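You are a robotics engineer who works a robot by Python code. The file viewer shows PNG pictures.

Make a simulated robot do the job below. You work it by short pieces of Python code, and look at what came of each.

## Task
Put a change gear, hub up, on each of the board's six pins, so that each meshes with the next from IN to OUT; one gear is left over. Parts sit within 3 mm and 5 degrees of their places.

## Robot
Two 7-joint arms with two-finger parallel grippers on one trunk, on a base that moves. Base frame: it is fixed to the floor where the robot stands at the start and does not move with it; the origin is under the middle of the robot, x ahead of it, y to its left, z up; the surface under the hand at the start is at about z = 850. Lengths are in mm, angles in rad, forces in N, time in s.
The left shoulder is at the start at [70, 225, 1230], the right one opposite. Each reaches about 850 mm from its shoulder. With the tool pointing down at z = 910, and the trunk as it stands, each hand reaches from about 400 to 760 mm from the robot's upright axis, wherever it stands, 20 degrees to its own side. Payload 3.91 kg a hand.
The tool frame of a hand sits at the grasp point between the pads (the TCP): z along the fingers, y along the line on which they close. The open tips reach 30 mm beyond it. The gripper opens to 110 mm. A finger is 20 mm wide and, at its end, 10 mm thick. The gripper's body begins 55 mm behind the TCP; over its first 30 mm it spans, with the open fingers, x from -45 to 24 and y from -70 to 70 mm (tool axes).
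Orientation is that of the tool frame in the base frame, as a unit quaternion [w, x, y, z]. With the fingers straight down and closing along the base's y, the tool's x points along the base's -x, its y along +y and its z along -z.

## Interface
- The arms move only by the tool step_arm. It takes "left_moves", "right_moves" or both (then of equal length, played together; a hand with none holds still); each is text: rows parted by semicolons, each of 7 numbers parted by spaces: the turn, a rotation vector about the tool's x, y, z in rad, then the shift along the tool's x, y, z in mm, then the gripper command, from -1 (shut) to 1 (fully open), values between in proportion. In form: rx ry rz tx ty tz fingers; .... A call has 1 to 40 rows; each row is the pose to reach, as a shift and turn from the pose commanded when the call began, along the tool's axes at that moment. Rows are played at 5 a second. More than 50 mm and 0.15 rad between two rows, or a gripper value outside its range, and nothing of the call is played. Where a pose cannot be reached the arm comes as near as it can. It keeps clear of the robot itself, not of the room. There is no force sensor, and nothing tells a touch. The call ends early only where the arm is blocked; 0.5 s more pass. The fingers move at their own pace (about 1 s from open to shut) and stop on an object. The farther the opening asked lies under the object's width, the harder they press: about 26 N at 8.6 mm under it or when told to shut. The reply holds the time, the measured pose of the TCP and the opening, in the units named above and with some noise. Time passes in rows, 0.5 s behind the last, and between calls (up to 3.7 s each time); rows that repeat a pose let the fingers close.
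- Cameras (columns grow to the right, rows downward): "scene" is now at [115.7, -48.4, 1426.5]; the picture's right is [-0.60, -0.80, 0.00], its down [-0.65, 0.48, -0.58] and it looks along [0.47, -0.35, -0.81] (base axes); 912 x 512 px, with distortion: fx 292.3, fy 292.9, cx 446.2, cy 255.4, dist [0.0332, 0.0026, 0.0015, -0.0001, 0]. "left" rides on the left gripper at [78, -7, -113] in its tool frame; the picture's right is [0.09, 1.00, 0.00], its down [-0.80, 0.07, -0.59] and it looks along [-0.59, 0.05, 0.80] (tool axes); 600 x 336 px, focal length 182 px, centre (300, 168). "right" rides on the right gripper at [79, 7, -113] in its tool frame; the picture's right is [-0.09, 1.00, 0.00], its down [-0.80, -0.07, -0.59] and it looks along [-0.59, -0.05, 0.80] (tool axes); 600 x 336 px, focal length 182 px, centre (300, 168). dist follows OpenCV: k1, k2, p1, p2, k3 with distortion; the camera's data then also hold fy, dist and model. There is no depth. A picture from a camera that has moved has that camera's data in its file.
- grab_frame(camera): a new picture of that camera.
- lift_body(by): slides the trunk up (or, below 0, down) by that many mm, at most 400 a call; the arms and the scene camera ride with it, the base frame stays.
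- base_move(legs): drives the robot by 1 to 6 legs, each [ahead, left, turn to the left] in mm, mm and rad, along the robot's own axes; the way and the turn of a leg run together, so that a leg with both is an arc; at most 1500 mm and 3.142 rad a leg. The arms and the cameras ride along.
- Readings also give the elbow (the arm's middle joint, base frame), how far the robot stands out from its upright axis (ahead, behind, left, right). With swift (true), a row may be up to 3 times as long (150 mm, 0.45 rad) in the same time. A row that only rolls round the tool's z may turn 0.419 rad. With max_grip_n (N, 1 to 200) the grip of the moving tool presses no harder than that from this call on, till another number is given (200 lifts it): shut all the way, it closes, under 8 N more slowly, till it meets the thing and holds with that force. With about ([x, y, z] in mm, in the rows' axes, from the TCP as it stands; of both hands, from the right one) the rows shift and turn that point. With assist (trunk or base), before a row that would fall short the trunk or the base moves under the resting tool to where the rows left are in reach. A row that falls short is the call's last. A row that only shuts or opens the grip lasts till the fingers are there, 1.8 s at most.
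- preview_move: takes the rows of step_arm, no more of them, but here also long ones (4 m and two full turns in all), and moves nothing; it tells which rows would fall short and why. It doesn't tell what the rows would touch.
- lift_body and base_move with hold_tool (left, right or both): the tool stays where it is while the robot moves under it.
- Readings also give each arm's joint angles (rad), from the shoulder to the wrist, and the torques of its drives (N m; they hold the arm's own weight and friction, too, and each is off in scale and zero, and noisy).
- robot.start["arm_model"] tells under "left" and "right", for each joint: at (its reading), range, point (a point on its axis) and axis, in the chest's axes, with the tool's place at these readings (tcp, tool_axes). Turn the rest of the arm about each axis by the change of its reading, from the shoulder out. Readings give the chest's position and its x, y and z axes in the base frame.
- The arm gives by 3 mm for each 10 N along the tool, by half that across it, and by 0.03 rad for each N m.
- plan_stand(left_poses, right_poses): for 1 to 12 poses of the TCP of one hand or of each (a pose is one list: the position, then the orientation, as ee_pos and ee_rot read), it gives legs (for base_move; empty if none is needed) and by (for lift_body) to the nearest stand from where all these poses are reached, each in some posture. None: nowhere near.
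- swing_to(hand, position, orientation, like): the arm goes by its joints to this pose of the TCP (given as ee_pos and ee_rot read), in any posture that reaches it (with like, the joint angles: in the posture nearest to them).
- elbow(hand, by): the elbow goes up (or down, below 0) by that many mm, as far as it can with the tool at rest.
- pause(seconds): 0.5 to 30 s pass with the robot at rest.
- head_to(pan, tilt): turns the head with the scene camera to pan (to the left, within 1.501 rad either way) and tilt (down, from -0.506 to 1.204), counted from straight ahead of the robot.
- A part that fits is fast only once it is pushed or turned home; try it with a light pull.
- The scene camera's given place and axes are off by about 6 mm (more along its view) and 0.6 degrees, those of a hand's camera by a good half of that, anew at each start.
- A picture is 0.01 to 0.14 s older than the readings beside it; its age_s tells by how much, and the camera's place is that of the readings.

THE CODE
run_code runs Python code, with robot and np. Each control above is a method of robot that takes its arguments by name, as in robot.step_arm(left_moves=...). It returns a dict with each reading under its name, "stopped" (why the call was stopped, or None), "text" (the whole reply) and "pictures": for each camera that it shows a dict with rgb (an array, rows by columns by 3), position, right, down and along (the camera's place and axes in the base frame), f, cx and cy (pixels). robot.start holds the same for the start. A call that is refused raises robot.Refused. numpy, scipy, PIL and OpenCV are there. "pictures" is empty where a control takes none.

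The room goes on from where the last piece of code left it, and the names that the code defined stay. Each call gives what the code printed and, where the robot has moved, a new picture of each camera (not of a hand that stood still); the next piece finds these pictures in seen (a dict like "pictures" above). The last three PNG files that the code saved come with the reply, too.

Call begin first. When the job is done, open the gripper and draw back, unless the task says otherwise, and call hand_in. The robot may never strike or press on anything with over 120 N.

Request:
begin()

```text
The code runs in /workdir/runs/start0.
time_s: 0.0
left_ee_pos: [374.1, -29.8, 1117.2]
left_ee_rot: [-0.001, 0.0, 1.0, 0.0]
left_finger_gap: 110.0
left_joint angles: [2.279, 0.178, -1.78, 1.864, -1.281, 0.641, -3.004]
left_joint torques: [7.71, 3.39, 5.05, -5.08, 0.09, 0.11, -0.21]
left_elbow: [299.6, 257.2, 1420.4]
right_ee_pos: [344.2, -485.2, 1123.6]
right_ee_rot: [-0.001, 0.001, 1.0, 0.002]
right_finger_gap: 110.0
right_joint angles: [0.216, 2.313, -0.278, 1.939, -1.274, 0.667, 1.854]
right_joint torques: [6.86, 11.35, 6.25, -4.21, 0.0, -0.03, 0.15]
right_elbow: [46.0, -449.2, 1426.4]
trunk travel left (down, up): [-725.0, 215.0]
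robot x, y, heading: [-0.1, 2.0, -0.001]
stands out: [421.0, 265.0, 317.0, 555.0]
chest position: [3.2, -3.9, 1230.0]
chest axes: [[1.0, 0.0, -0.003], [0.0, 1.0, 0.002], [0.003, -0.002, 1.0]]
head pan, tilt: [-0.639, 0.942]
at 0 s; pictures: scene, right, left
```

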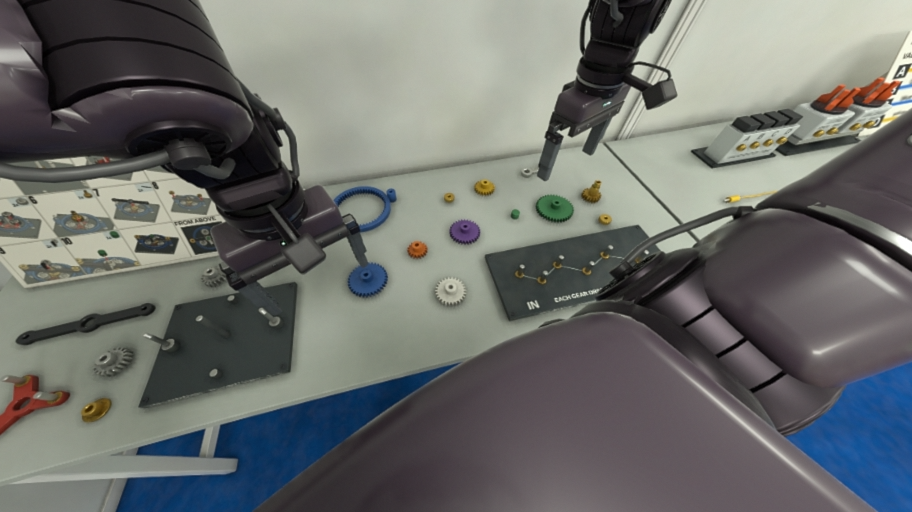

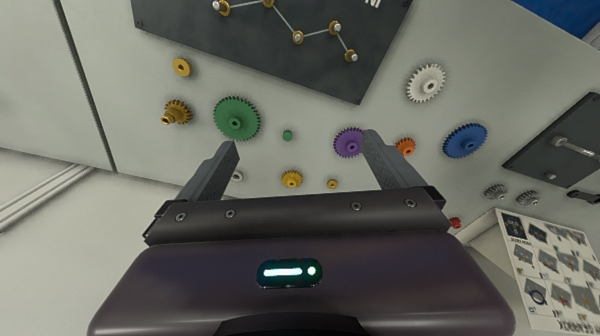

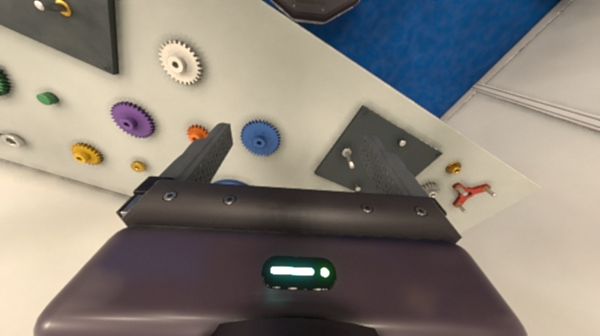

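```python
import cv2, json
from PIL import Image
S=robot.start
print(S.keys())
for k,p in S['pictures'].items():
    print(k,{a:(b if a!='rgb' else b.shape) for a,b in p.items()})
print(S['arm_model'])
def crop(p,x0,y0,x1,y1,s,name):
    im=p['rgb'] if isinstance(p,dict) else p
    c=cv2.resize(im[y0:y1,x0:x1],None,fx=s,fy=s,interpolation=cv2.INTER_CUBIC)
    Image.fromarray(c).save(name)
crop(S['pictures']['scene'],320,150,680,340,4,'a.png')
crop(S['pictures']['right'],120,0,520,210,3.5,'b.png')
```

```text
dict_keys(['stopped', 'text', 'time_s', 'left_ee_pos', 'left_ee_rot', 'left_finger_gap', 'left_joint angles', 'left_joint torques', 'left_elbow', 'right_ee_pos', 'right_ee_rot', 'right_finger_gap', 'right_joint angles', 'right_joint torques', 'right_elbow', 'trunk travel left (down, up)', 'robot x, y, heading', 'stands out', 'chest position', 'chest axes', 'head pan, tilt', 'pictures', 'arm_model'])
scene {'position': array([ 115.7,  -48.4, 1426.5]), 'right': array([-5.956e-01, -8.033e-01,  2.000e-04]), 'down': array([-0.6519,  0.4833, -0.5843]), 'along': array([ 0.4693, -0.3481, -0.8115]), 'f': 292.3, 'cx': 446.2, 'cy': 255.4, 'fy': 292.9, 'dist': array([ 0.0332,  0.0026,  0.0015, -0.0001,  0.    ]), 'model': 'radial', 'age_s': 0.101, 'rgb': (512, 912, 3)}
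right {'position': array([ 265.6, -477.7, 1237. ]), 'right': array([8.94e-02, 9.96e-01, 3.00e-04]), 'down': array([ 0.8021, -0.072 ,  0.5928]), 'along': array([ 0.5905, -0.0528, -0.8053]), 'f': 181.5, 'cx': 300.0, 'cy': 168.0, 'age_s': 0.13, 'rgb': (336, 600, 3)}
left {'position': array([ 296.3,  -35.9, 1229.9]), 'right': array([-8.95e-02,  9.96e-01,  1.00e-04]), 'down': array([0.8015, 0.072 , 0.5936]), 'along': array([ 0.5913,  0.0532, -0.8048]), 'f': 181.5, 'cx': 300.0, 'cy': 168.0, 'age_s': 0.122, 'rgb': (336, 600, 3)}
{'left': {'at': [2.2787, 0.17715, -1.77971, 1.86419, -1.28055, 0.64106, -3.00354], 'range': [[-1.15192, 2.96706], [-0.40143, 2.56563], [-2.56563, 2.56563], [0.03491, 2.51327], [-1.46608, 1.46608], [-2.00713, 2.00713], [-3.00197, 3.00197]], 'point': [[66.3, 157.5, 0.1], [66.3, 227.5, -0.1], [133.5, 243.4, 57.7], [295.4, 261.5, 191.7], [322.3, -18.1, 139.2], [367.0, -24.4, 79.3], [367.3, -24.5, 24.3]], 'axis': [[0.0, -1.0, 0.002], [-0.6525, 0.0015, 0.7577], [-0.7459, -0.1776, -0.642], [0.6107, 0.2026, -0.7655], [-0.7909, 0.1085, -0.6022], [0.1374, 0.9905, -0.002], [-0.0049, 0.0027, 1.0]], 'slides': [False, False, False, False, False, False, False], 'tcp': [368.0, -24.9, -110.7], 'tool_axes': [[-1.0, -0.0002, -0.0049], [-0.0002, 1.0, -0.0027], [0.0049, -0.0027, -1.0]]}, 'right': {'at': [0.21712, 2.31256, -0.27698, 1.93958, -1.27426, 0.66637, 1.85389], 'range': [[-1.15192, 2.96706], [-0.40143, 2.56563], [-2.56563, 2.56563], [0.03491, 2.51327], [-1.46608, 1.46608], [-2.00713, 2.00713], [-3.00197, 3.00197]], 'point': [[66.3, -152.5, 0.7], [66.3, -222.5, 0.8], [53.0, -288.8, 60.3], [41.7, -447.0, 199.3], [322.5, -435.6, 147.5], [335.7, -480.3, 88.7], [335.9, -480.4, 33.7]], 'axis': [[0.0, -1.0, 0.002], [-0.9759, -0.0004, -0.2183], [-0.1475, -0.736, 0.6608], [0.112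, 0.6514, 0.7505], [0.2167, -0.7531, 0.6213], [0.9602, 0.2793, 0.0037], [0.0046, -0.0028, -1.0]], 'slides': [False, False, False, False, False, False, False], 'tcp': [336.6, -480.8, -101.3], 'tool_axes': [[-1.0, 0.0001, -0.0046], [0.0001, 1.0, -0.0028], [0.0046, -0.0028, -1.0]]}}
at 0 s; pictures: a.png, b.png
```

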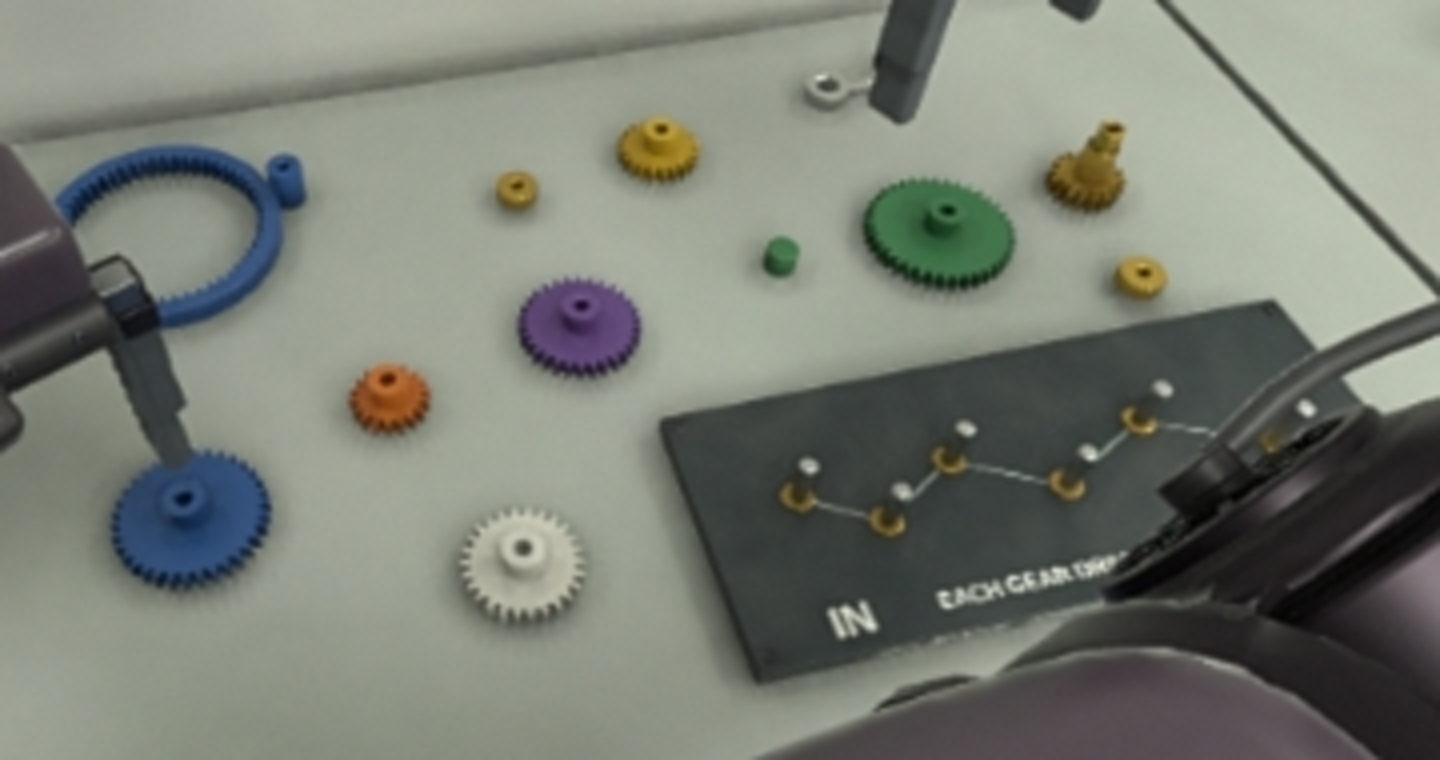

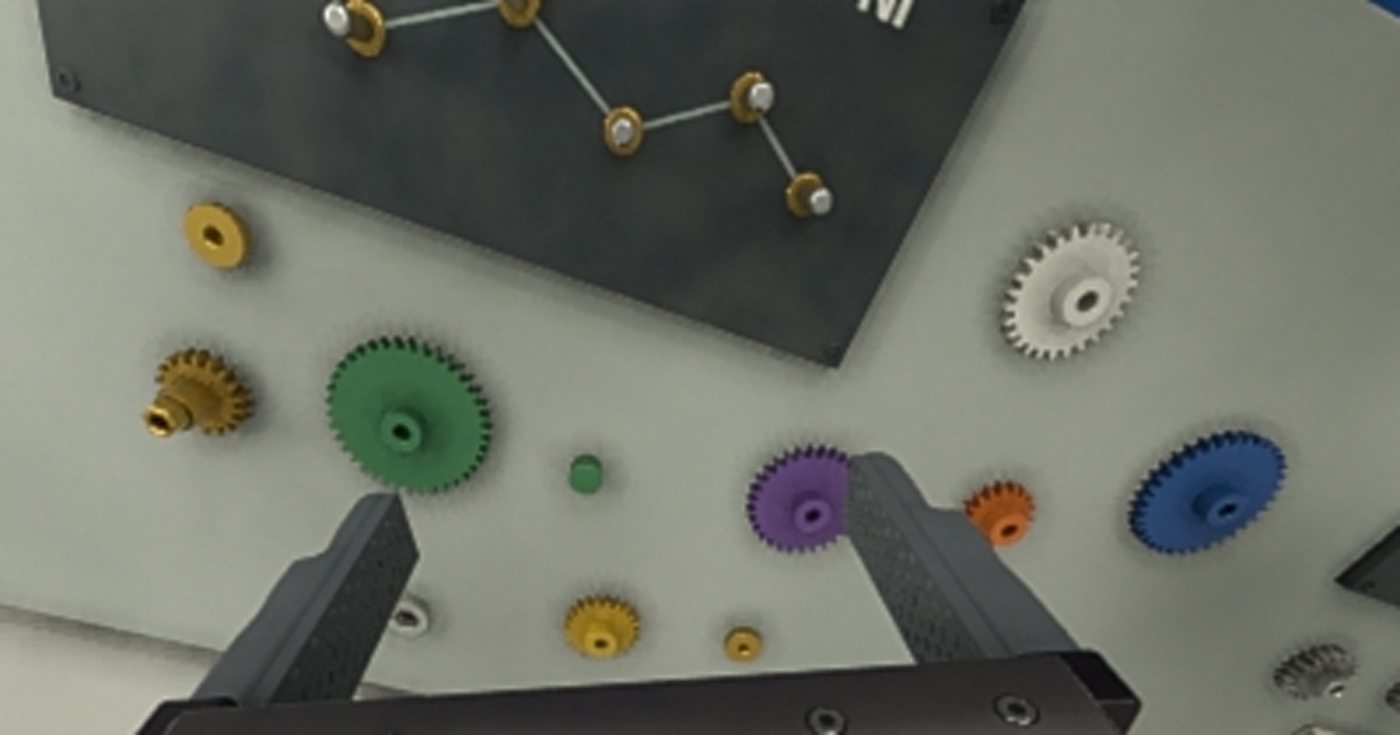

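```python
from scipy.spatial.transform import Rotation as Rot
np.set_printoptions(precision=2,suppress=True,linewidth=160)
def ray(p,u,v):
    if 'dist' in p:
        K=np.array([[p['f'],0,p['cx']],[0,p['fy'],p['cy']],[0,0,1]])
        x,y=cv2.undistortPoints(np.array([[[u,v]]],float),K,np.array(p['dist'],float))[0,0]
    else:
        x=(u-p['cx'])/p['f'];y=(v-p['cy'])/p['f']
    d=np.array(p['right'])*x+np.array(p['down'])*y+np.array(p['along'])
    return d/np.linalg.norm(d)
def onz(p,u,v,z):
    d=ray(p,u,v);o=np.array(p['position']);return o+d*(z-o[2])/d[2]
def proj(p,X):
    X=np.atleast_2d(X)-p['position']
    z=X@p['along'];x=X@p['right']/z;y=X@p['down']/z
    if 'dist' in p:
        k1,k2,p1,p2,k3=p['dist'];r2=x*x+y*y;f=1+k1*r2+k2*r2*r2
        x,y=x*f+2*p1*x*y+p2*(r2+2*x*x),y*f+p1*(r2+2*y*y)+2*p2*x*y
        return np.c_[p['cx']+p['f']*x,p['cy']+p['fy']*y]
    return np.c_[p['cx']+p['f']*x,p['cy']+p['f']*y]
def tri(obs):
    A=np.zeros((3,3));b=np.zeros(3)
    for p,u,v in obs:
        d=ray(p,u,v);M=np.eye(3)-np.outer(d,d);A+=M;b+=M@p['position']
    return np.linalg.solve(A,b)
sc=S['pictures']['scene'];rc=S['pictures']['right'];lc=S['pictures']['left']
def A(x,y):return (320+x/4-.4,150+y/4-.4)
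def B(x,y):return (120+x/3.5-.36,y/3.5-.36)
for n,a,b in [('blue',(184,498),(1226,509)),('orange',(388,379),(1009,529)),('white',(523,548),(1086,301)),('purple',(581,306),(813,515)),('yellow',(660,129),(600,643)),('green',(946,211),(401,431)),('pin1',(809,466),(820,201)),('pin2',(903,492),(761,95)),('pin3',(965,429),(622,131)),('pin5',(1162,389),(337,18)),('corner',(661,422),(836,366)),('corner2',(1273,299),(54,95))]:
    print(n,tri([(sc,*A(*a)),(rc,*B(*b))]))
for uv in [(0,475),(250,415),(450,365),(690,245),(600,140),(400,175)]:print(uv,onz(sc,*uv,850))
print(onz(rc,455,222,860))
```

```text
blue [ 501.43 -111.26  873.95]
orange [ 503.99 -247.85  874.27]
white [ 363.68 -243.35  873.58]
purple [ 481.88 -377.76  872.94]
yellow [ 581.48 -529.94  870.19]
green [ 404.4  -631.33  867.2 ]
pin1 [ 302.84 -393.12  892.9 ]
pin2 [ 261.19 -421.61  892.74]
pin3 [ 268.96 -481.87  891.41]
pin5 [ 221.63 -593.53  891.13]
corner [ 391.34 -367.84  856.97]
corner2 [ 231.63 -749.24  854.74]
(0, 475) [523.13 475.23 850.  ]
(250, 415) [379.66 174.32 850.  ]
(450, 365) [ 238.53 -148.59  850.  ]
(690, 245) [ 120.75 -792.54  850.  ]
(600, 140) [ 524.39 -990.    850.  ]
(400, 175) [ 772.12 -361.54  850.  ]
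[808.6  -12.14 860.  ]
at 0 s; pictures: none, as the robot has not moved
```

```python
def q2R(q):return Rot.from_quat([q[1],q[2],q[3],q[0]]).as_matrix()
def R2q(R):
    q=Rot.from_matrix(R).as_quat();return [float(q[3]),float(q[0]),float(q[1]),float(q[2])]
R0=np.diag([-1.,1,-1])
def Rz(a):return Rot.from_rotvec([0,0,a]).as_matrix()
def down(yaw,tilt=0,roll=0):
    # tilt>0 : camera looks more straight down
    return Rz(yaw)@R0@Rot.from_rotvec([0,tilt,0]).as_matrix()@Rot.from_rotvec([roll,0,0]).as_matrix()
last=S
grip={'left':1.0,'right':1.0}
cmd={h:(np.array(S[h+'_ee_pos'],float),q2R(S[h+'_ee_rot'])) for h in grip}
def meas(h,r=None):
    r=r or last
    return np.array(r[h+'_ee_pos'],float),q2R(r[h+'_ee_rot'])
def mkrows(h,wps,step=35,rstep=0.11):
    p0,Ra=cmd[h];rows=[];pp,Rp=p0,Ra
    for (p,R,g) in wps:
        p=np.array(p,float)
        rv=Rot.from_matrix(Rp.T@R).as_rotvec()
        n=max(1,int(np.ceil(max(np.linalg.norm(p-pp)/step,np.linalg.norm(rv)/rstep)-1e-6)))
        for i in range(1,n+1):
            pi=pp+(p-pp)*i/n;Ri=Rp@Rot.from_rotvec(rv*i/n).as_matrix()
            rows.append(list(Rot.from_matrix(Ra.T@Ri).as_rotvec())+list(Ra.T@(pi-p0))+[g])
        pp,Rp=p,R
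    return rows,(pp,Rp)
def txt(rows):return '; '.join(' '.join('%.5f'%v for v in r) for r in rows)
def path(h,wps,step=35,rstep=0.11,quiet=False,**kw):
    global last
    rows,end=mkrows(h,wps,step,rstep)
    assert len(rows)<=40,len(rows)
    r=robot.step_arm(**{h+'_moves':txt(rows)},**kw)
    last=r;grip[h]=wps[-1][2]
    cmd[h]=end
    p,R=meas(h)
    if r['stopped']:
        print('STOPPED',r['stopped']);print(r['text']);cmd[h]=(p,R)
    if not quiet:print(h,'at',p,'err',p-end[0],'rot err',Rot.from_matrix(R@end[1].T).as_rotvec()*1000,'gap',r[h+'_finger_gap'])
    return r
def move(h,p=None,R=None,g=None,**kw):
    return path(h,[(cmd[h][0] if p is None else p,cmd[h][1] if R is None else R,grip[h] if g is None else g)],**kw)
def prev(h,wps):
    rows,end=mkrows(h,wps,45,0.14)
    r=robot.preview_move(**{h+'_moves':txt(rows)})
    print(r['text'])
prev('left',[([400,200,1150],down(0),1)])
r=move('left',[400,200,1150],down(0))
print(r['text']); print(r['pictures'].keys())
```

```text
left hand would fall short: row 4, 5, 6 (row 4: joint 1, 3, 7 at its end (1 is at the shoulder); short by 11.0 mm and 0.0 rad; another posture of the arm reaches the last pose; with assist the robot looks for a place from which the rows are in reach)
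left at [ 389.4  112.9 1138.2] err [-10.6 -87.1 -11.8] rot err [0. 2. 0.] gap 110.0
time_s: 2.0
left_ee_pos: [389.4, 112.9, 1138.2]
left_ee_rot: [-0.001, 0.0, 1.0, 0.0]
left_finger_gap: 110.0
left_joint angles: [2.948, 0.253, -2.559, 2.147, -0.524, 0.899, -3.012]
left_joint torques: [5.61, 1.26, 2.07, -6.8, -0.01, 0.2, -0.21]
left_elbow: [141.0, 289.7, 1512.1]
left hand out of reach, approached as far as the arm can: row 5 (row 5: joint 1, 3, 7 at its end (1 is at the shoulder); short by 23.0 mm and 0.0 rad)
right_ee_pos: [343.9, -485.1, 1123.7]
right_ee_rot: [-0.001, 0.001, 1.0, 0.002]
right_finger_gap: 110.0
right_joint angles: [0.215, 2.314, -0.276, 1.936, -1.276, 0.67, 1.85]
right_joint torques: [6.45, 11.16, 6.34, -4.48, 0.03, -0.02, 0.12]
right_elbow: [48.0, -453.6, 1424.8]
left joints allow a turn about the tool's z of: [0.0, -6.283]
trunk travel left (down, up): [-725.0, 215.0]
robot x, y, heading: [-0.1, 2.0, -0.001]
stands out: [436.0, 265.0, 357.0, 555.0]
chest position: [4.0, -2.1, 1228.5]
chest axes: [[1.0, 0.0001, -0.0026], [-0.0001, 1.0, 0.0014], [0.0026, -0.0014, 1.0]]
head pan, tilt: [-0.639, 0.942]
dict_keys([])
at 2 s; pictures: scene, left
```

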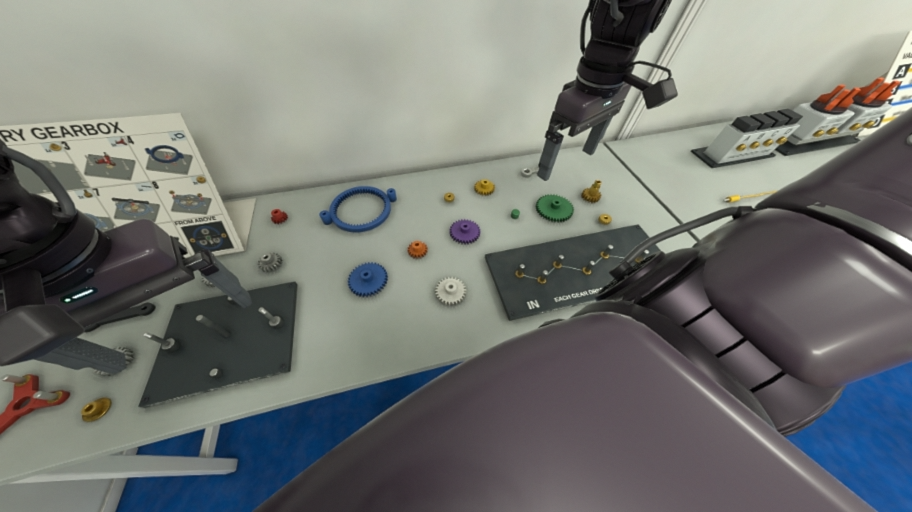

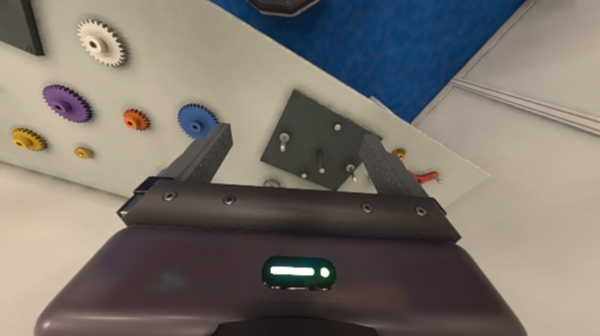

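```python
cmd['left']=meas('left')
def path(h,wps,step=35,rstep=0.11,quiet=False,**kw):
    global last
    rows,end=mkrows(h,wps,step,rstep)
    assert len(rows)<=40,len(rows)
    r=robot.step_arm(**{h+'_moves':txt(rows)},**kw)
    last=r;grip[h]=wps[-1][2]
    cmd[h]=end
    p,R=meas(h)
    bad=r['stopped'] or 'out of reach' in r['text'] or 'short' in r['text']
    if bad:
        print('STOPPED/SHORT',r['stopped']);print(r['text']);cmd[h]=(p,R)
    r['bad']=bool(bad)
    if not quiet:print(h,'at',p,'err',p-end[0],'rot err',Rot.from_matrix(R@end[1].T).as_rotvec()*1000,'gap',r[h+'_finger_gap'])
    return r
crop(seen['scene'],180,150,500,330,4,'a.png')
print(onz(seen['scene'],279,216,860))
for p,yaw in [([330,-520,1020],-0.41),([300,-520,980],-0.41),([330,-520,1020],-1.0),([400,-300,1000],-0.41),([560,-300,1000],-0.41),([720,0,950],0),([720,0,870],0)]:
    print(p,yaw);prev('right',[(p,down(yaw),1)])
```

```text
[804.66 -15.74 860.  ]
[330, -520, 1020] -0.41
every row is in reach
[300, -520, 980] -0.41
every row is in reach
[330, -520, 1020] -1.0
every row is in reach
[400, -300, 1000] -0.41
every row is in reach
[560, -300, 1000] -0.41
every row is in reach
[720, 0, 950] 0
right hand would fall short: row 9, 10, 11, 12, 13, 14, 15 (row 9: joint 1, 2 at its end (1 is at the shoulder); short by 28.0 mm and 0.0 rad; no clear posture reaches the last pose from here; it does with the base 100.0 mm ahead and 0.0 to the left; it does with the tool turned by [0.367, -0.367, 0.0] rad about the base axes; with assist the robot looks for a place from which the rows are in reach)
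[720, 0, 870] 0
right hand would fall short: row 9, 10, 11, 12, 13, 14, 15 (row 9: joint 1, 2 at its end (1 is at the shoulder); short by 36.0 mm and 0.0 rad; no clear posture reaches the last pose from here; it does with the base 100.0 mm ahead and 0.0 to the left and the trunk moved by -150.0; with assist the robot looks for a place from which the rows are in reach)
at 2 s; pictures: scene, a.png
```

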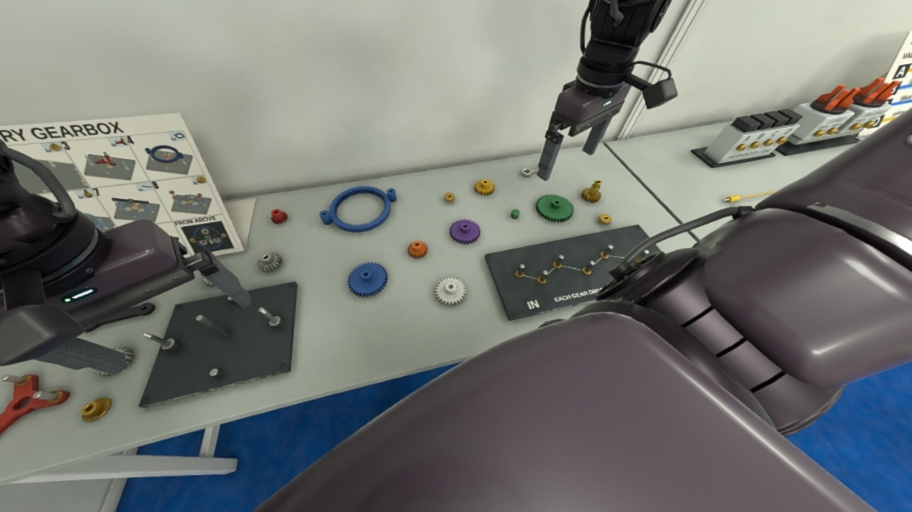

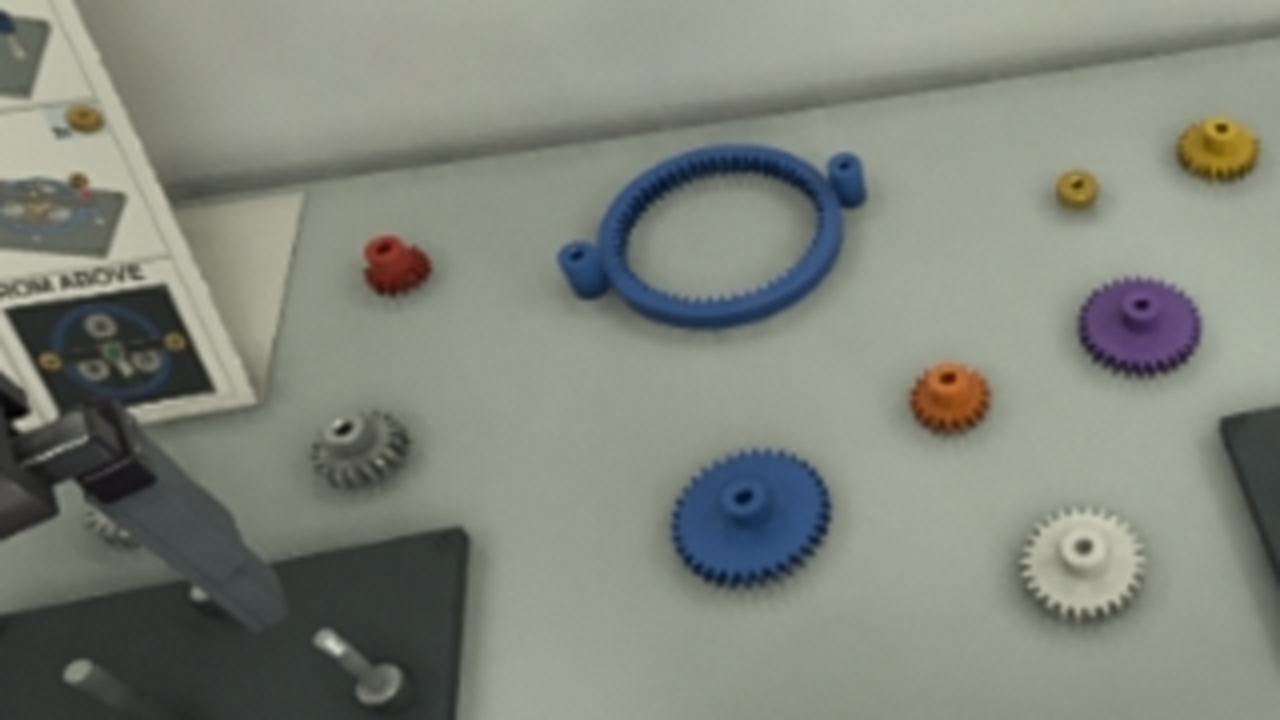

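```python
views={}
def snap(name,h='right',cam=None):
    r=robot.grab_frame(camera=cam or h)
    p=dict(r['pictures'][cam or h]);
    rr=r if (h+'_ee_pos') in r else last
    p['tcp'],p['R']=meas(h,rr);p['cmd']=cmd[h];p['hand']=h
    views[name]=p;return p
campos=np.array([79,7,-113.])
def camview(c,yaw,tilt):
    R=down(yaw,tilt);return np.array(c)-R@campos,R
p,R=camview([235,-540,1110],-0.41,0.35);print(p)
prev('right',[(p,R,1)])
move('right',p,R)
v=snap('b0');print({k:x for k,x in v.items() if k!='rgb'})
crop(v,0,0,600,336,2.5,'a.png')
```

```text
[ 264.73 -560.56  976.76]
every row is in reach
right at [ 264.6 -561.3  977.1] err [-0.13 -0.74  0.34] rot err [-3.55 -2.17 -0.7 ] gap 110.0
{'position': array([ 234.7, -540.6, 1109.6]), 'right': array([ 0.47,  0.88, -0.03]), 'down': array([ 0.85, -0.44,  0.29]), 'along': array([ 0.24, -0.17, -0.96]), 'f': 181.5, 'cx': 300.0, 'cy': 168.0, 'age_s': 0.101, 'tcp': array([ 264.6, -561.3,  977.1]), 'R': array([[-0.86,  0.4 , -0.31],
       [ 0.38,  0.92,  0.13],
       [ 0.34, -0.  , -0.94]]), 'cmd': (array([ 264.73, -560.56,  976.76]), array([[-0.86,  0.4 , -0.31],
       [ 0.37,  0.92,  0.14],
       [ 0.34,  0.  , -0.94]])), 'hand': 'right'}
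at 4 s; pictures: scene, right, a.png
```

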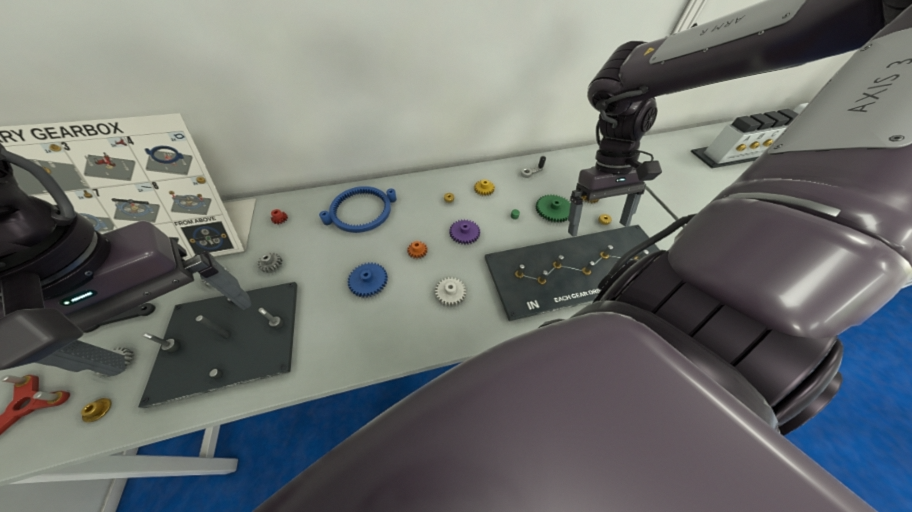

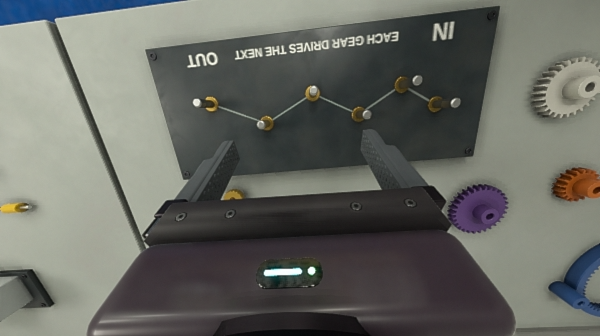

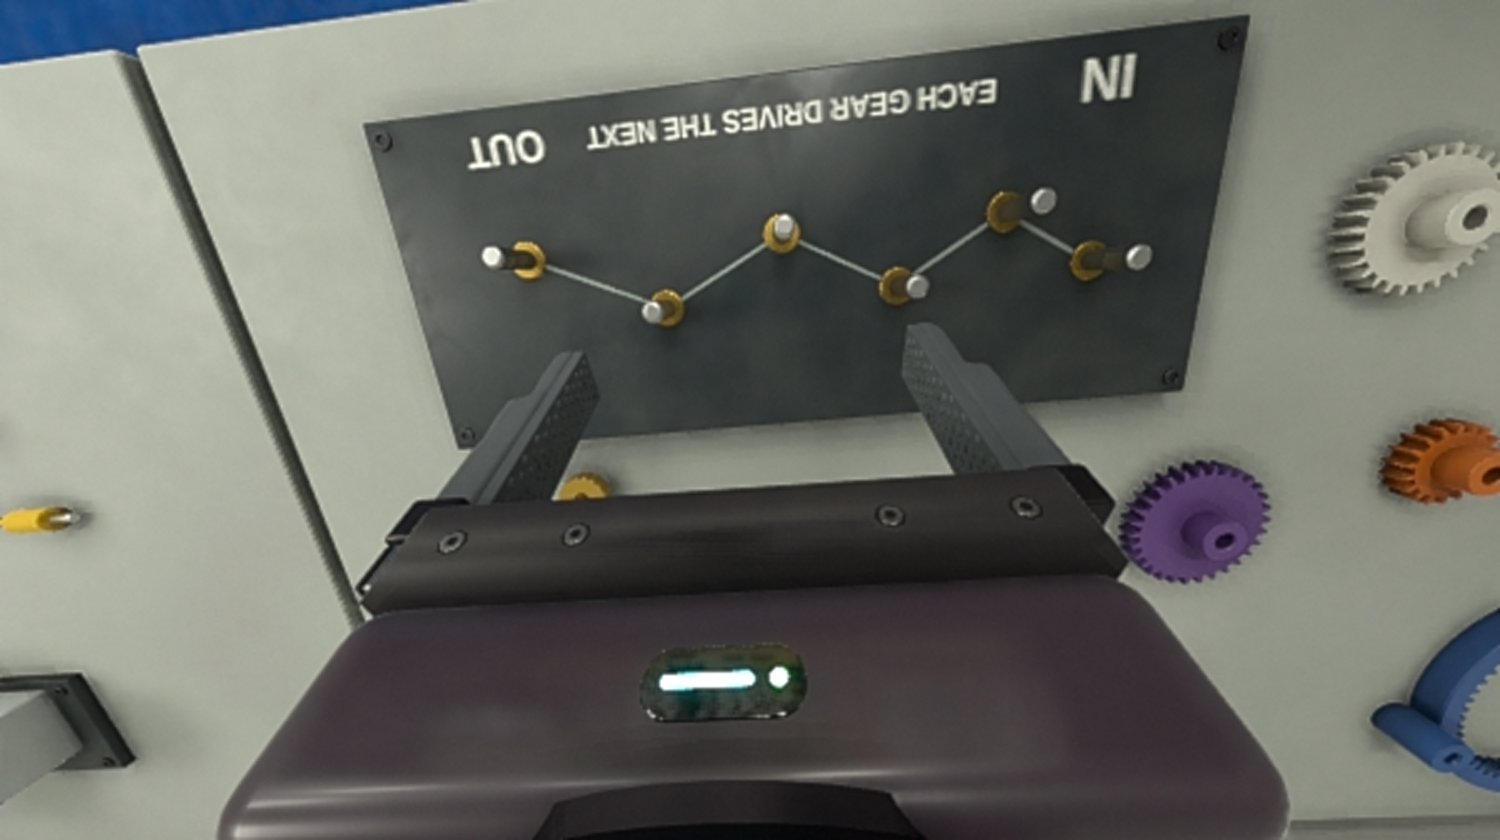

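```python
plan=[('b1',[215,-530,1065],-0.41,0.0),('b2',[250,-450,1065],-0.41,0.0),('b3',[180,-610,1065],-0.41,0.0),
('b4',[240,-470,1075],-1.3,0.0),('b5',[270,-500,1075],-2.0,0.0),('b6',[210,-560,1075],0.4,0.0),('b7',[240,-560,1075],1.0,0.0),('b8',[255,-545,1075],-0.41,0.4)]
for n,c,yaw,t in plan:
    p,R=camview(c,yaw,t);print(n,p);prev('right',[(p,R,1)])
```

```text
b1 [ 284.66 -567.91  952.  ]
every row is in reach
b2 [ 319.66 -487.91  952.  ]
every row is in reach
b3 [ 249.66 -647.91  952.  ]
every row is in reach
b4 [ 254.39 -547.99  962.  ]
every row is in reach
b5 [ 230.76 -568.92  962.  ]
right hand would fall short: row 10, 11, 12 (row 10: joint 5, 7 at its end (1 is at the shoulder); short by 2.0 mm and 0.14 rad; another posture of the arm reaches the last pose; with assist the robot looks for a place from which the rows are in reach)
b6 [ 285.49 -535.68  962.  ]
every row is in reach
b7 [ 288.57 -497.31  962.  ]
every row is in reach
b8 [ 278.59 -562.88  940.16]
every row is in reach
at 4 s; pictures: scene
```

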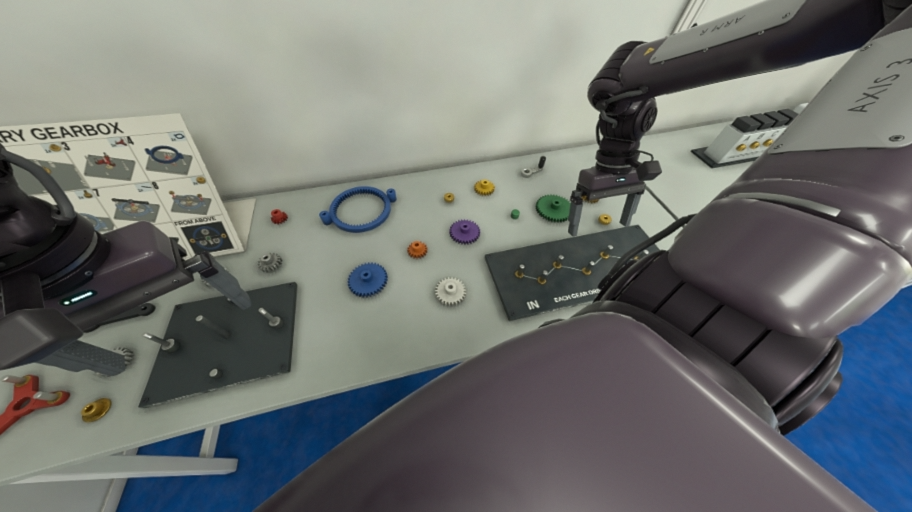

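```python
plan=[('b1',[215,-530,1065],-0.41,0.0),('b2',[250,-450,1065],-0.41,0.0),('b3',[180,-610,1065],-0.41,0.0),
('b4',[230,-470,1075],-1.3,0.0),('b5',[240,-550,1075],-1.3,0.0),('b6',[200,-560,1075],0.4,0.0),('b7',[220,-580,1075],1.0,0.0),('b8',[255,-545,1085],-0.41,0.4)]
for n,c,yaw,t in plan:
    p,R=camview(c,yaw,t);r=move('right',p,R)
    if r['bad']:break
    robot.pause(seconds=0.5);snap(n)
def sheet(names,name,cols=2,s=1.3,box=(0,0,600,200)):
    ims=[cv2.resize(views[n]['rgb'][box[1]:box[3],box[0]:box[2]],None,fx=s,fy=s,interpolation=cv2.INTER_CUBIC) for n in names]
    while len(ims)%cols:ims.append(ims[0]*0)
    Image.fromarray(np.vstack([np.hstack(ims[i:i+cols]) for i in range(0,len(ims),cols)])).save(name)
sheet([x[0] for x in plan],'a.png')
```

```text
right at [ 282.5 -569.3  955.2] err [-2.16 -1.39  3.2 ] rot err [ 0.    0.   -2.83] gap 110.0
right at [ 317.4 -488.   954.3] err [-2.26 -0.09  2.3 ] rot err [-1.96  0.41 -0.87] gap 110.0
right at [ 245.7 -648.6  955.7] err [-3.96 -0.69  3.7 ] rot err [ 1.55 -2.37  1.09] gap 110.0
right at [ 243.6 -547.1  964.1] err [-0.79  0.89  2.1 ] rot err [-4.01 -1.97  0.2 ] gap 110.0
right at [ 251.5 -626.5  965.4] err [-2.89  1.49  3.4 ] rot err [-2.8  -0.38  4.59] gap 110.0
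right at [ 272.9 -535.9  963.9] err [-2.59 -0.22  1.9 ] rot err [-1.96 -0.4   2.63] gap 110.0
right at [ 266.3 -518.2  963.4] err [-2.27 -0.89  1.4 ] rot err [-2.71  0.8   3.32] gap 110.0
right at [ 276.4 -563.3  952.6] err [-2.19 -0.42  2.44] rot err [-5.52 -2.06  0.07] gap 110.0
at 24 s; pictures: scene, right, a.png
```

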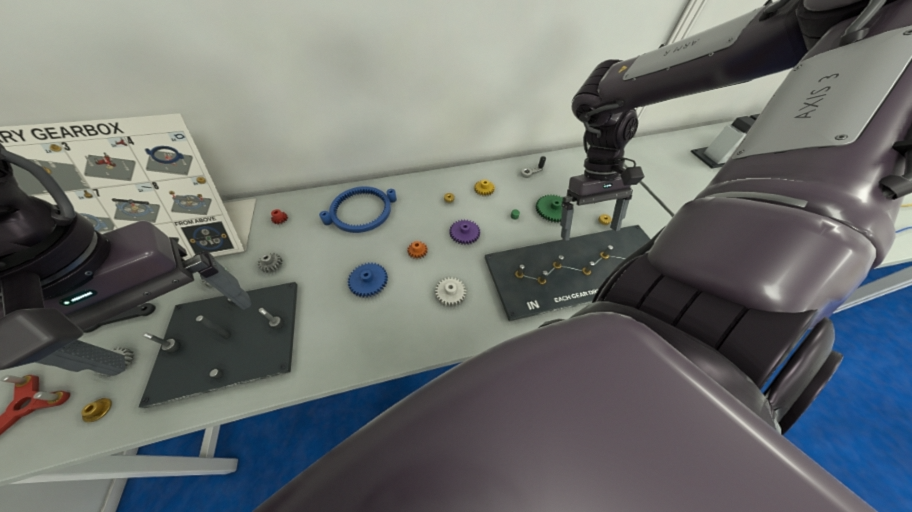

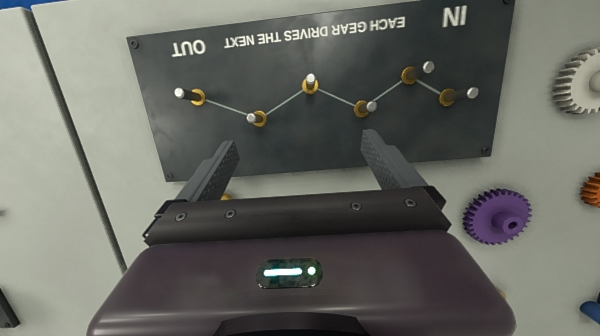

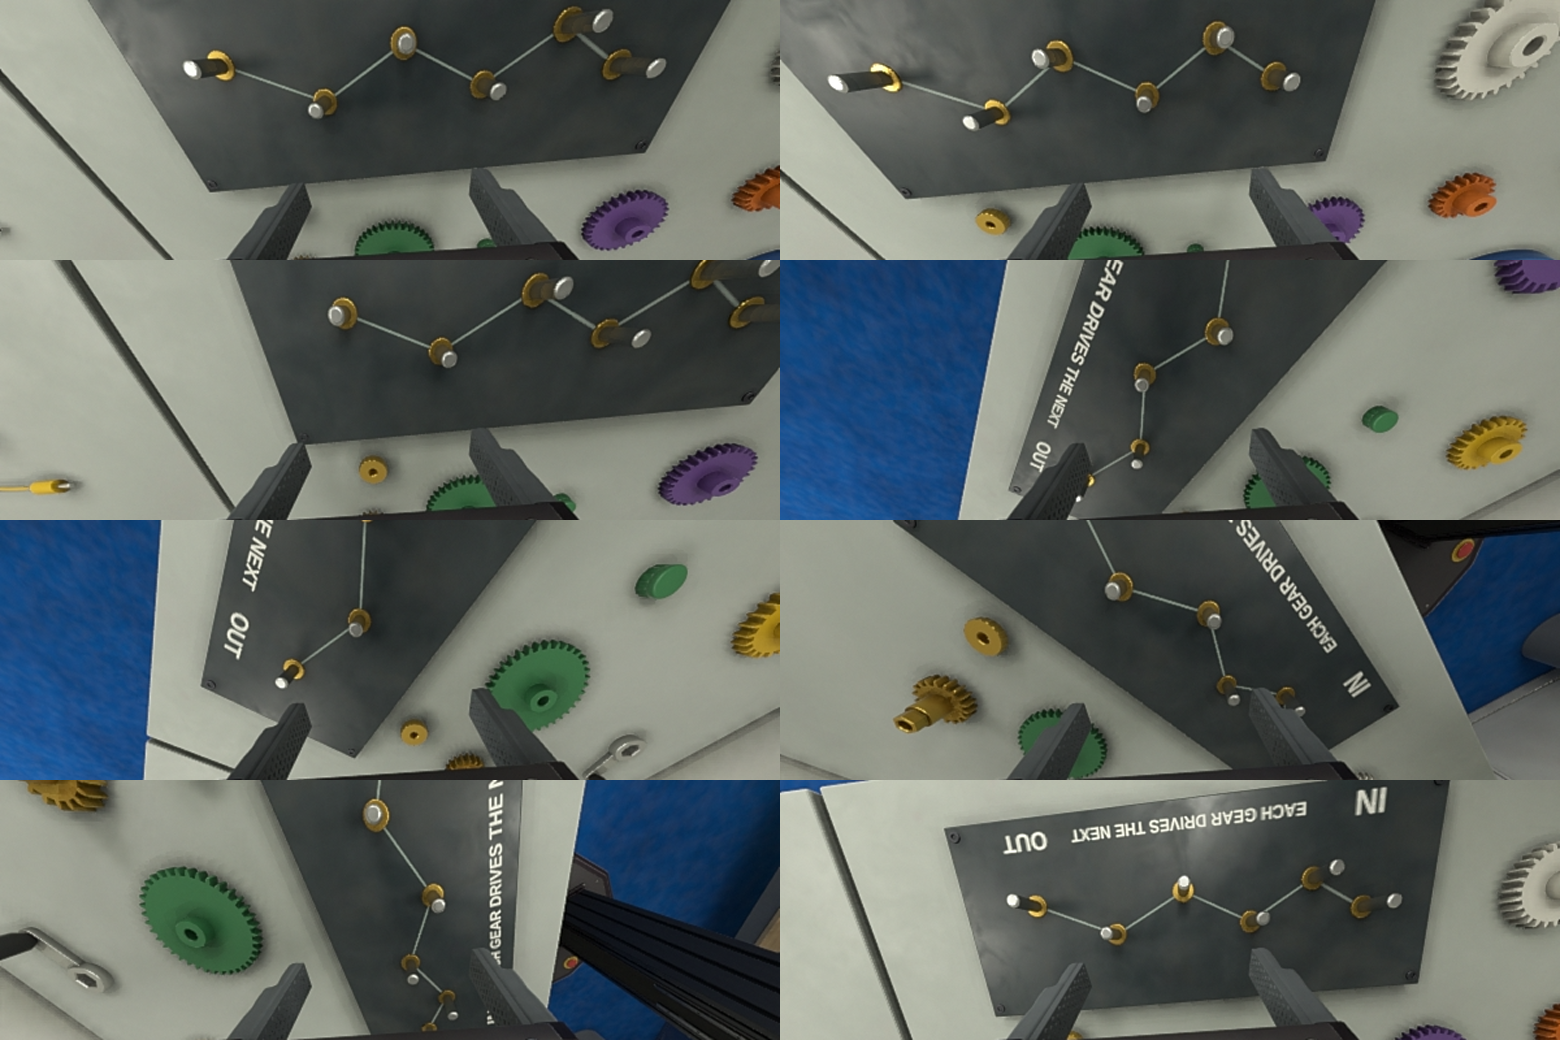

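```python
from scipy.optimize import least_squares
from scipy import ndimage as ndi
v=views['b0']
uv0=[(1138,257),(1043,201),(916,286),(784,226),(652,311),(492,257)]
pins0=np.array([onz(v,u/2.5-.3,w/2.5-.3,892) for u,w in uv0]);print(pins0)
def pintop(v,X,rad=5.5):
    uv=proj(v,X)[0]
    if not(6<uv[0]<594 and 6<uv[1]<200):return None
    im=v['rgb'].astype(float)
    g=im.min(2)
    x0,y0=int(uv[0])-14,int(uv[1])-14
    if x0<0 or y0<0:
        x0=max(x0,0);y0=max(y0,0)
    sub=g[y0:y0+29,x0:x0+29]
    s=5
    up=cv2.resize(sub,None,fx=s,fy=s,interpolation=cv2.INTER_CUBIC)
    m=up>98
    m=ndi.binary_opening(m,np.ones((11,11)))
    l,n=ndi.label(m);best=None
    for i in range(1,n+1):
        yy,xx=np.nonzero(l==i)
        c=np.array([(xx.mean()+.5)/s-.5+x0,(yy.mean()+.5)/s-.5+y0]);d=np.linalg.norm(c-uv)
        if d<7 and (best is None or d<best[0]):best=(d,c,len(xx)/s/s)
    return best
tiles=[];obs=[]
for n in ['b%d'%i for i in range(9)]:
    v=views[n];row=[]
    for j in range(6):
        b=pintop(v,pins0[j])
        t=np.zeros((150,150,3),np.uint8)
        if b is not None:
            c=b[1];obs.append((n,j,c,b[2]))
            M=np.array([[6,0,75-6*c[0]],[0,6,75-6*c[1]]]);t=cv2.warpAffine(v['rgb'],M,(150,150),flags=cv2.INTER_CUBIC)
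            cv2.drawMarker(t,(75,75),(255,0,0),cv2.MARKER_CROSS,10,1)
        row.append(t)
    tiles.append(np.vstack(row))
Image.fromarray(np.hstack(tiles)).save('a.png')
```

```text
[[ 302.14 -391.6   892.  ]
 [ 260.78 -420.61  892.  ]
 [ 267.81 -481.38  892.  ]
 [ 216.78 -522.58  892.  ]
 [ 220.18 -593.89  892.  ]
 [ 164.59 -646.53  892.  ]]
at 24 s; pictures: a.png
```

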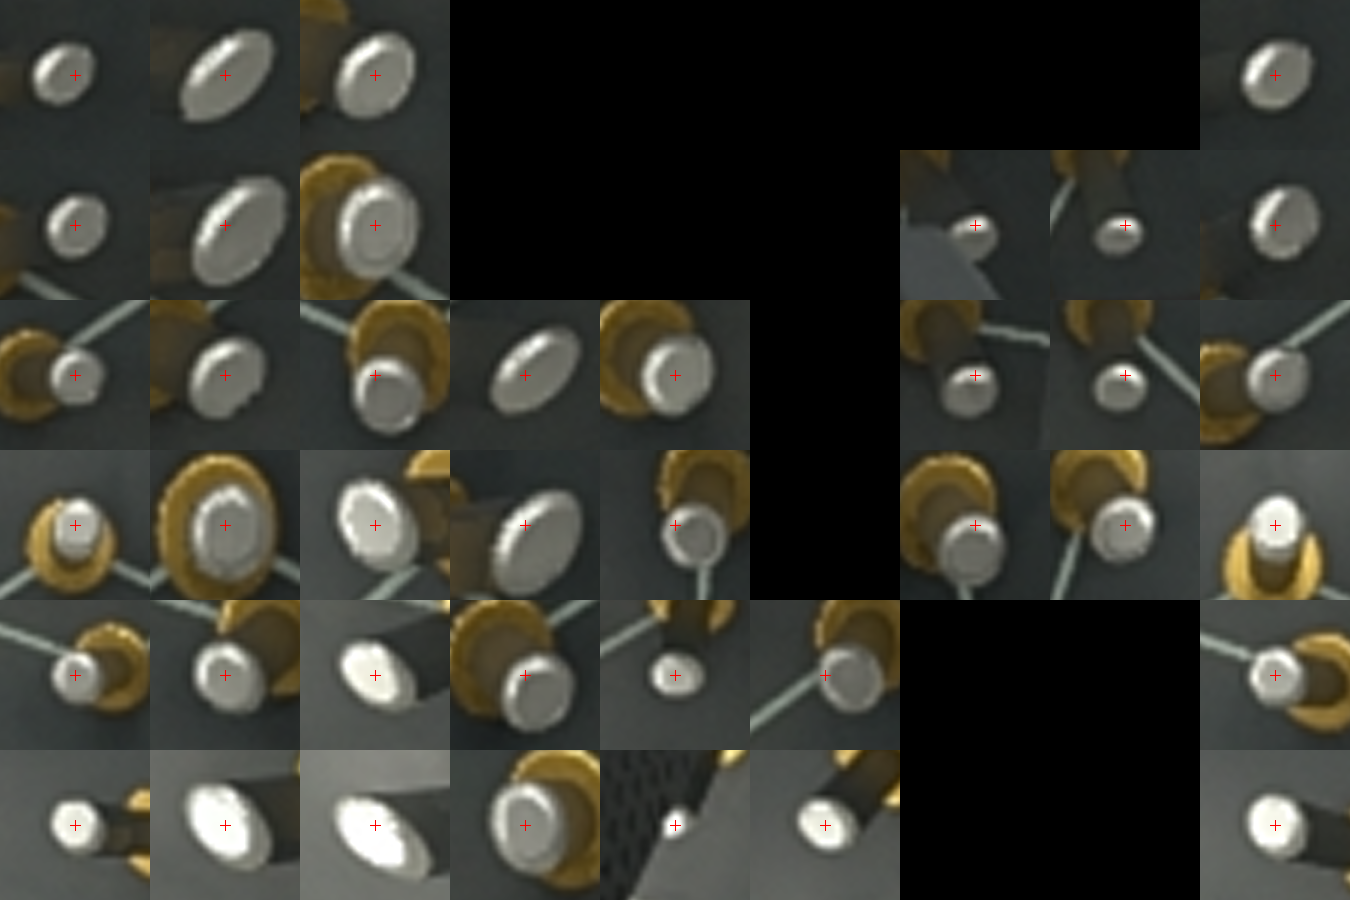

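```python
th=np.linspace(0,2*np.pi,48,endpoint=False)
def circ(X,r,t=th):return np.c_[X[0]+r*np.cos(t),X[1]+r*np.sin(t),np.full(len(t),X[2])]
def samp(im,uv,order=1):return ndi.map_coordinates(im,[uv[...,1],uv[...,0]],order=order,mode='nearest')
def fitcirc(v,X,r,chan,sign=1,search=5,clip=None,dr=0.7):
    c=proj(v,X)[0];e=proj(v,circ(X,r))
    tn=np.roll(e,-1,0)-np.roll(e,1,0);n=np.c_[tn[:,1],-tn[:,0]];n/=np.linalg.norm(n,axis=1)[:,None]
    if np.mean(np.sum(n*(e-c),1))<0:n=-n
    best=np.zeros(2)
    for rg,st in [(search,0.5),(0.6,0.1)]:
        g=np.arange(-rg,rg+1e-6,st);G=np.stack(np.meshgrid(g,g),-1).reshape(-1,2)+best
        d=sign*(samp(chan,e[None]-dr*n[None]+G[:,None])-samp(chan,e[None]+dr*n[None]+G[:,None]))
        if clip:d=np.clip(d,-clip,clip)
        sco=d.mean(1);best=G[sco.argmax()]
    return c+best,sco.max(),e+best
def bch(v):return np.log(np.clip(v['rgb'][...,2].astype(float),25,130))
for rr in [3.5,3.75,4,4.25,4.5]:
    print(rr,np.mean([fitcirc(views[n],pins0[j],rr,bch(views[n]))[1] for n in ['b1','b2','b8'] for j in range(6)]))
def detect(names,P,rr=4,corr=lambda v:v):
    tiles=[];obs=[]
    for n in names:
        v=corr(views[n]);row=[]
        for j in range(6):
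            uv=proj(v,P[j])[0];t=np.zeros((150,150,3),np.uint8)
            if 10<uv[0]<590 and 10<uv[1]<185:
                c,s,e=fitcirc(v,P[j],rr,bch(v))
                M=np.array([[6,0,75-6*c[0]],[0,6,75-6*c[1]]]);t=cv2.warpAffine(v['rgb'],M,(150,150),flags=cv2.INTER_CUBIC)
                for q in e[::2]:cv2.circle(t,tuple(np.round(6*(q-c)+75).astype(int)),1,(255,0,0),-1)
                cv2.putText(t,'%s %d %.2f'%(n,j,s),(2,12),0,0.45,(0,255,255))
                obs.append((n,j,c,s))
            row.append(t)
        tiles.append(np.vstack(row))
    Image.fromarray(np.hstack(tiles)).save('a.png');return obs
obs=detect(['b%d'%i for i in range(9)],pins0)
```

```text
3.5 0.3626420598596068
3.75 0.37145715859099493
4 0.3903671826792725
4.25 0.4117905011120197
4.5 0.4488759723874738
at 24 s; pictures: a.png
```

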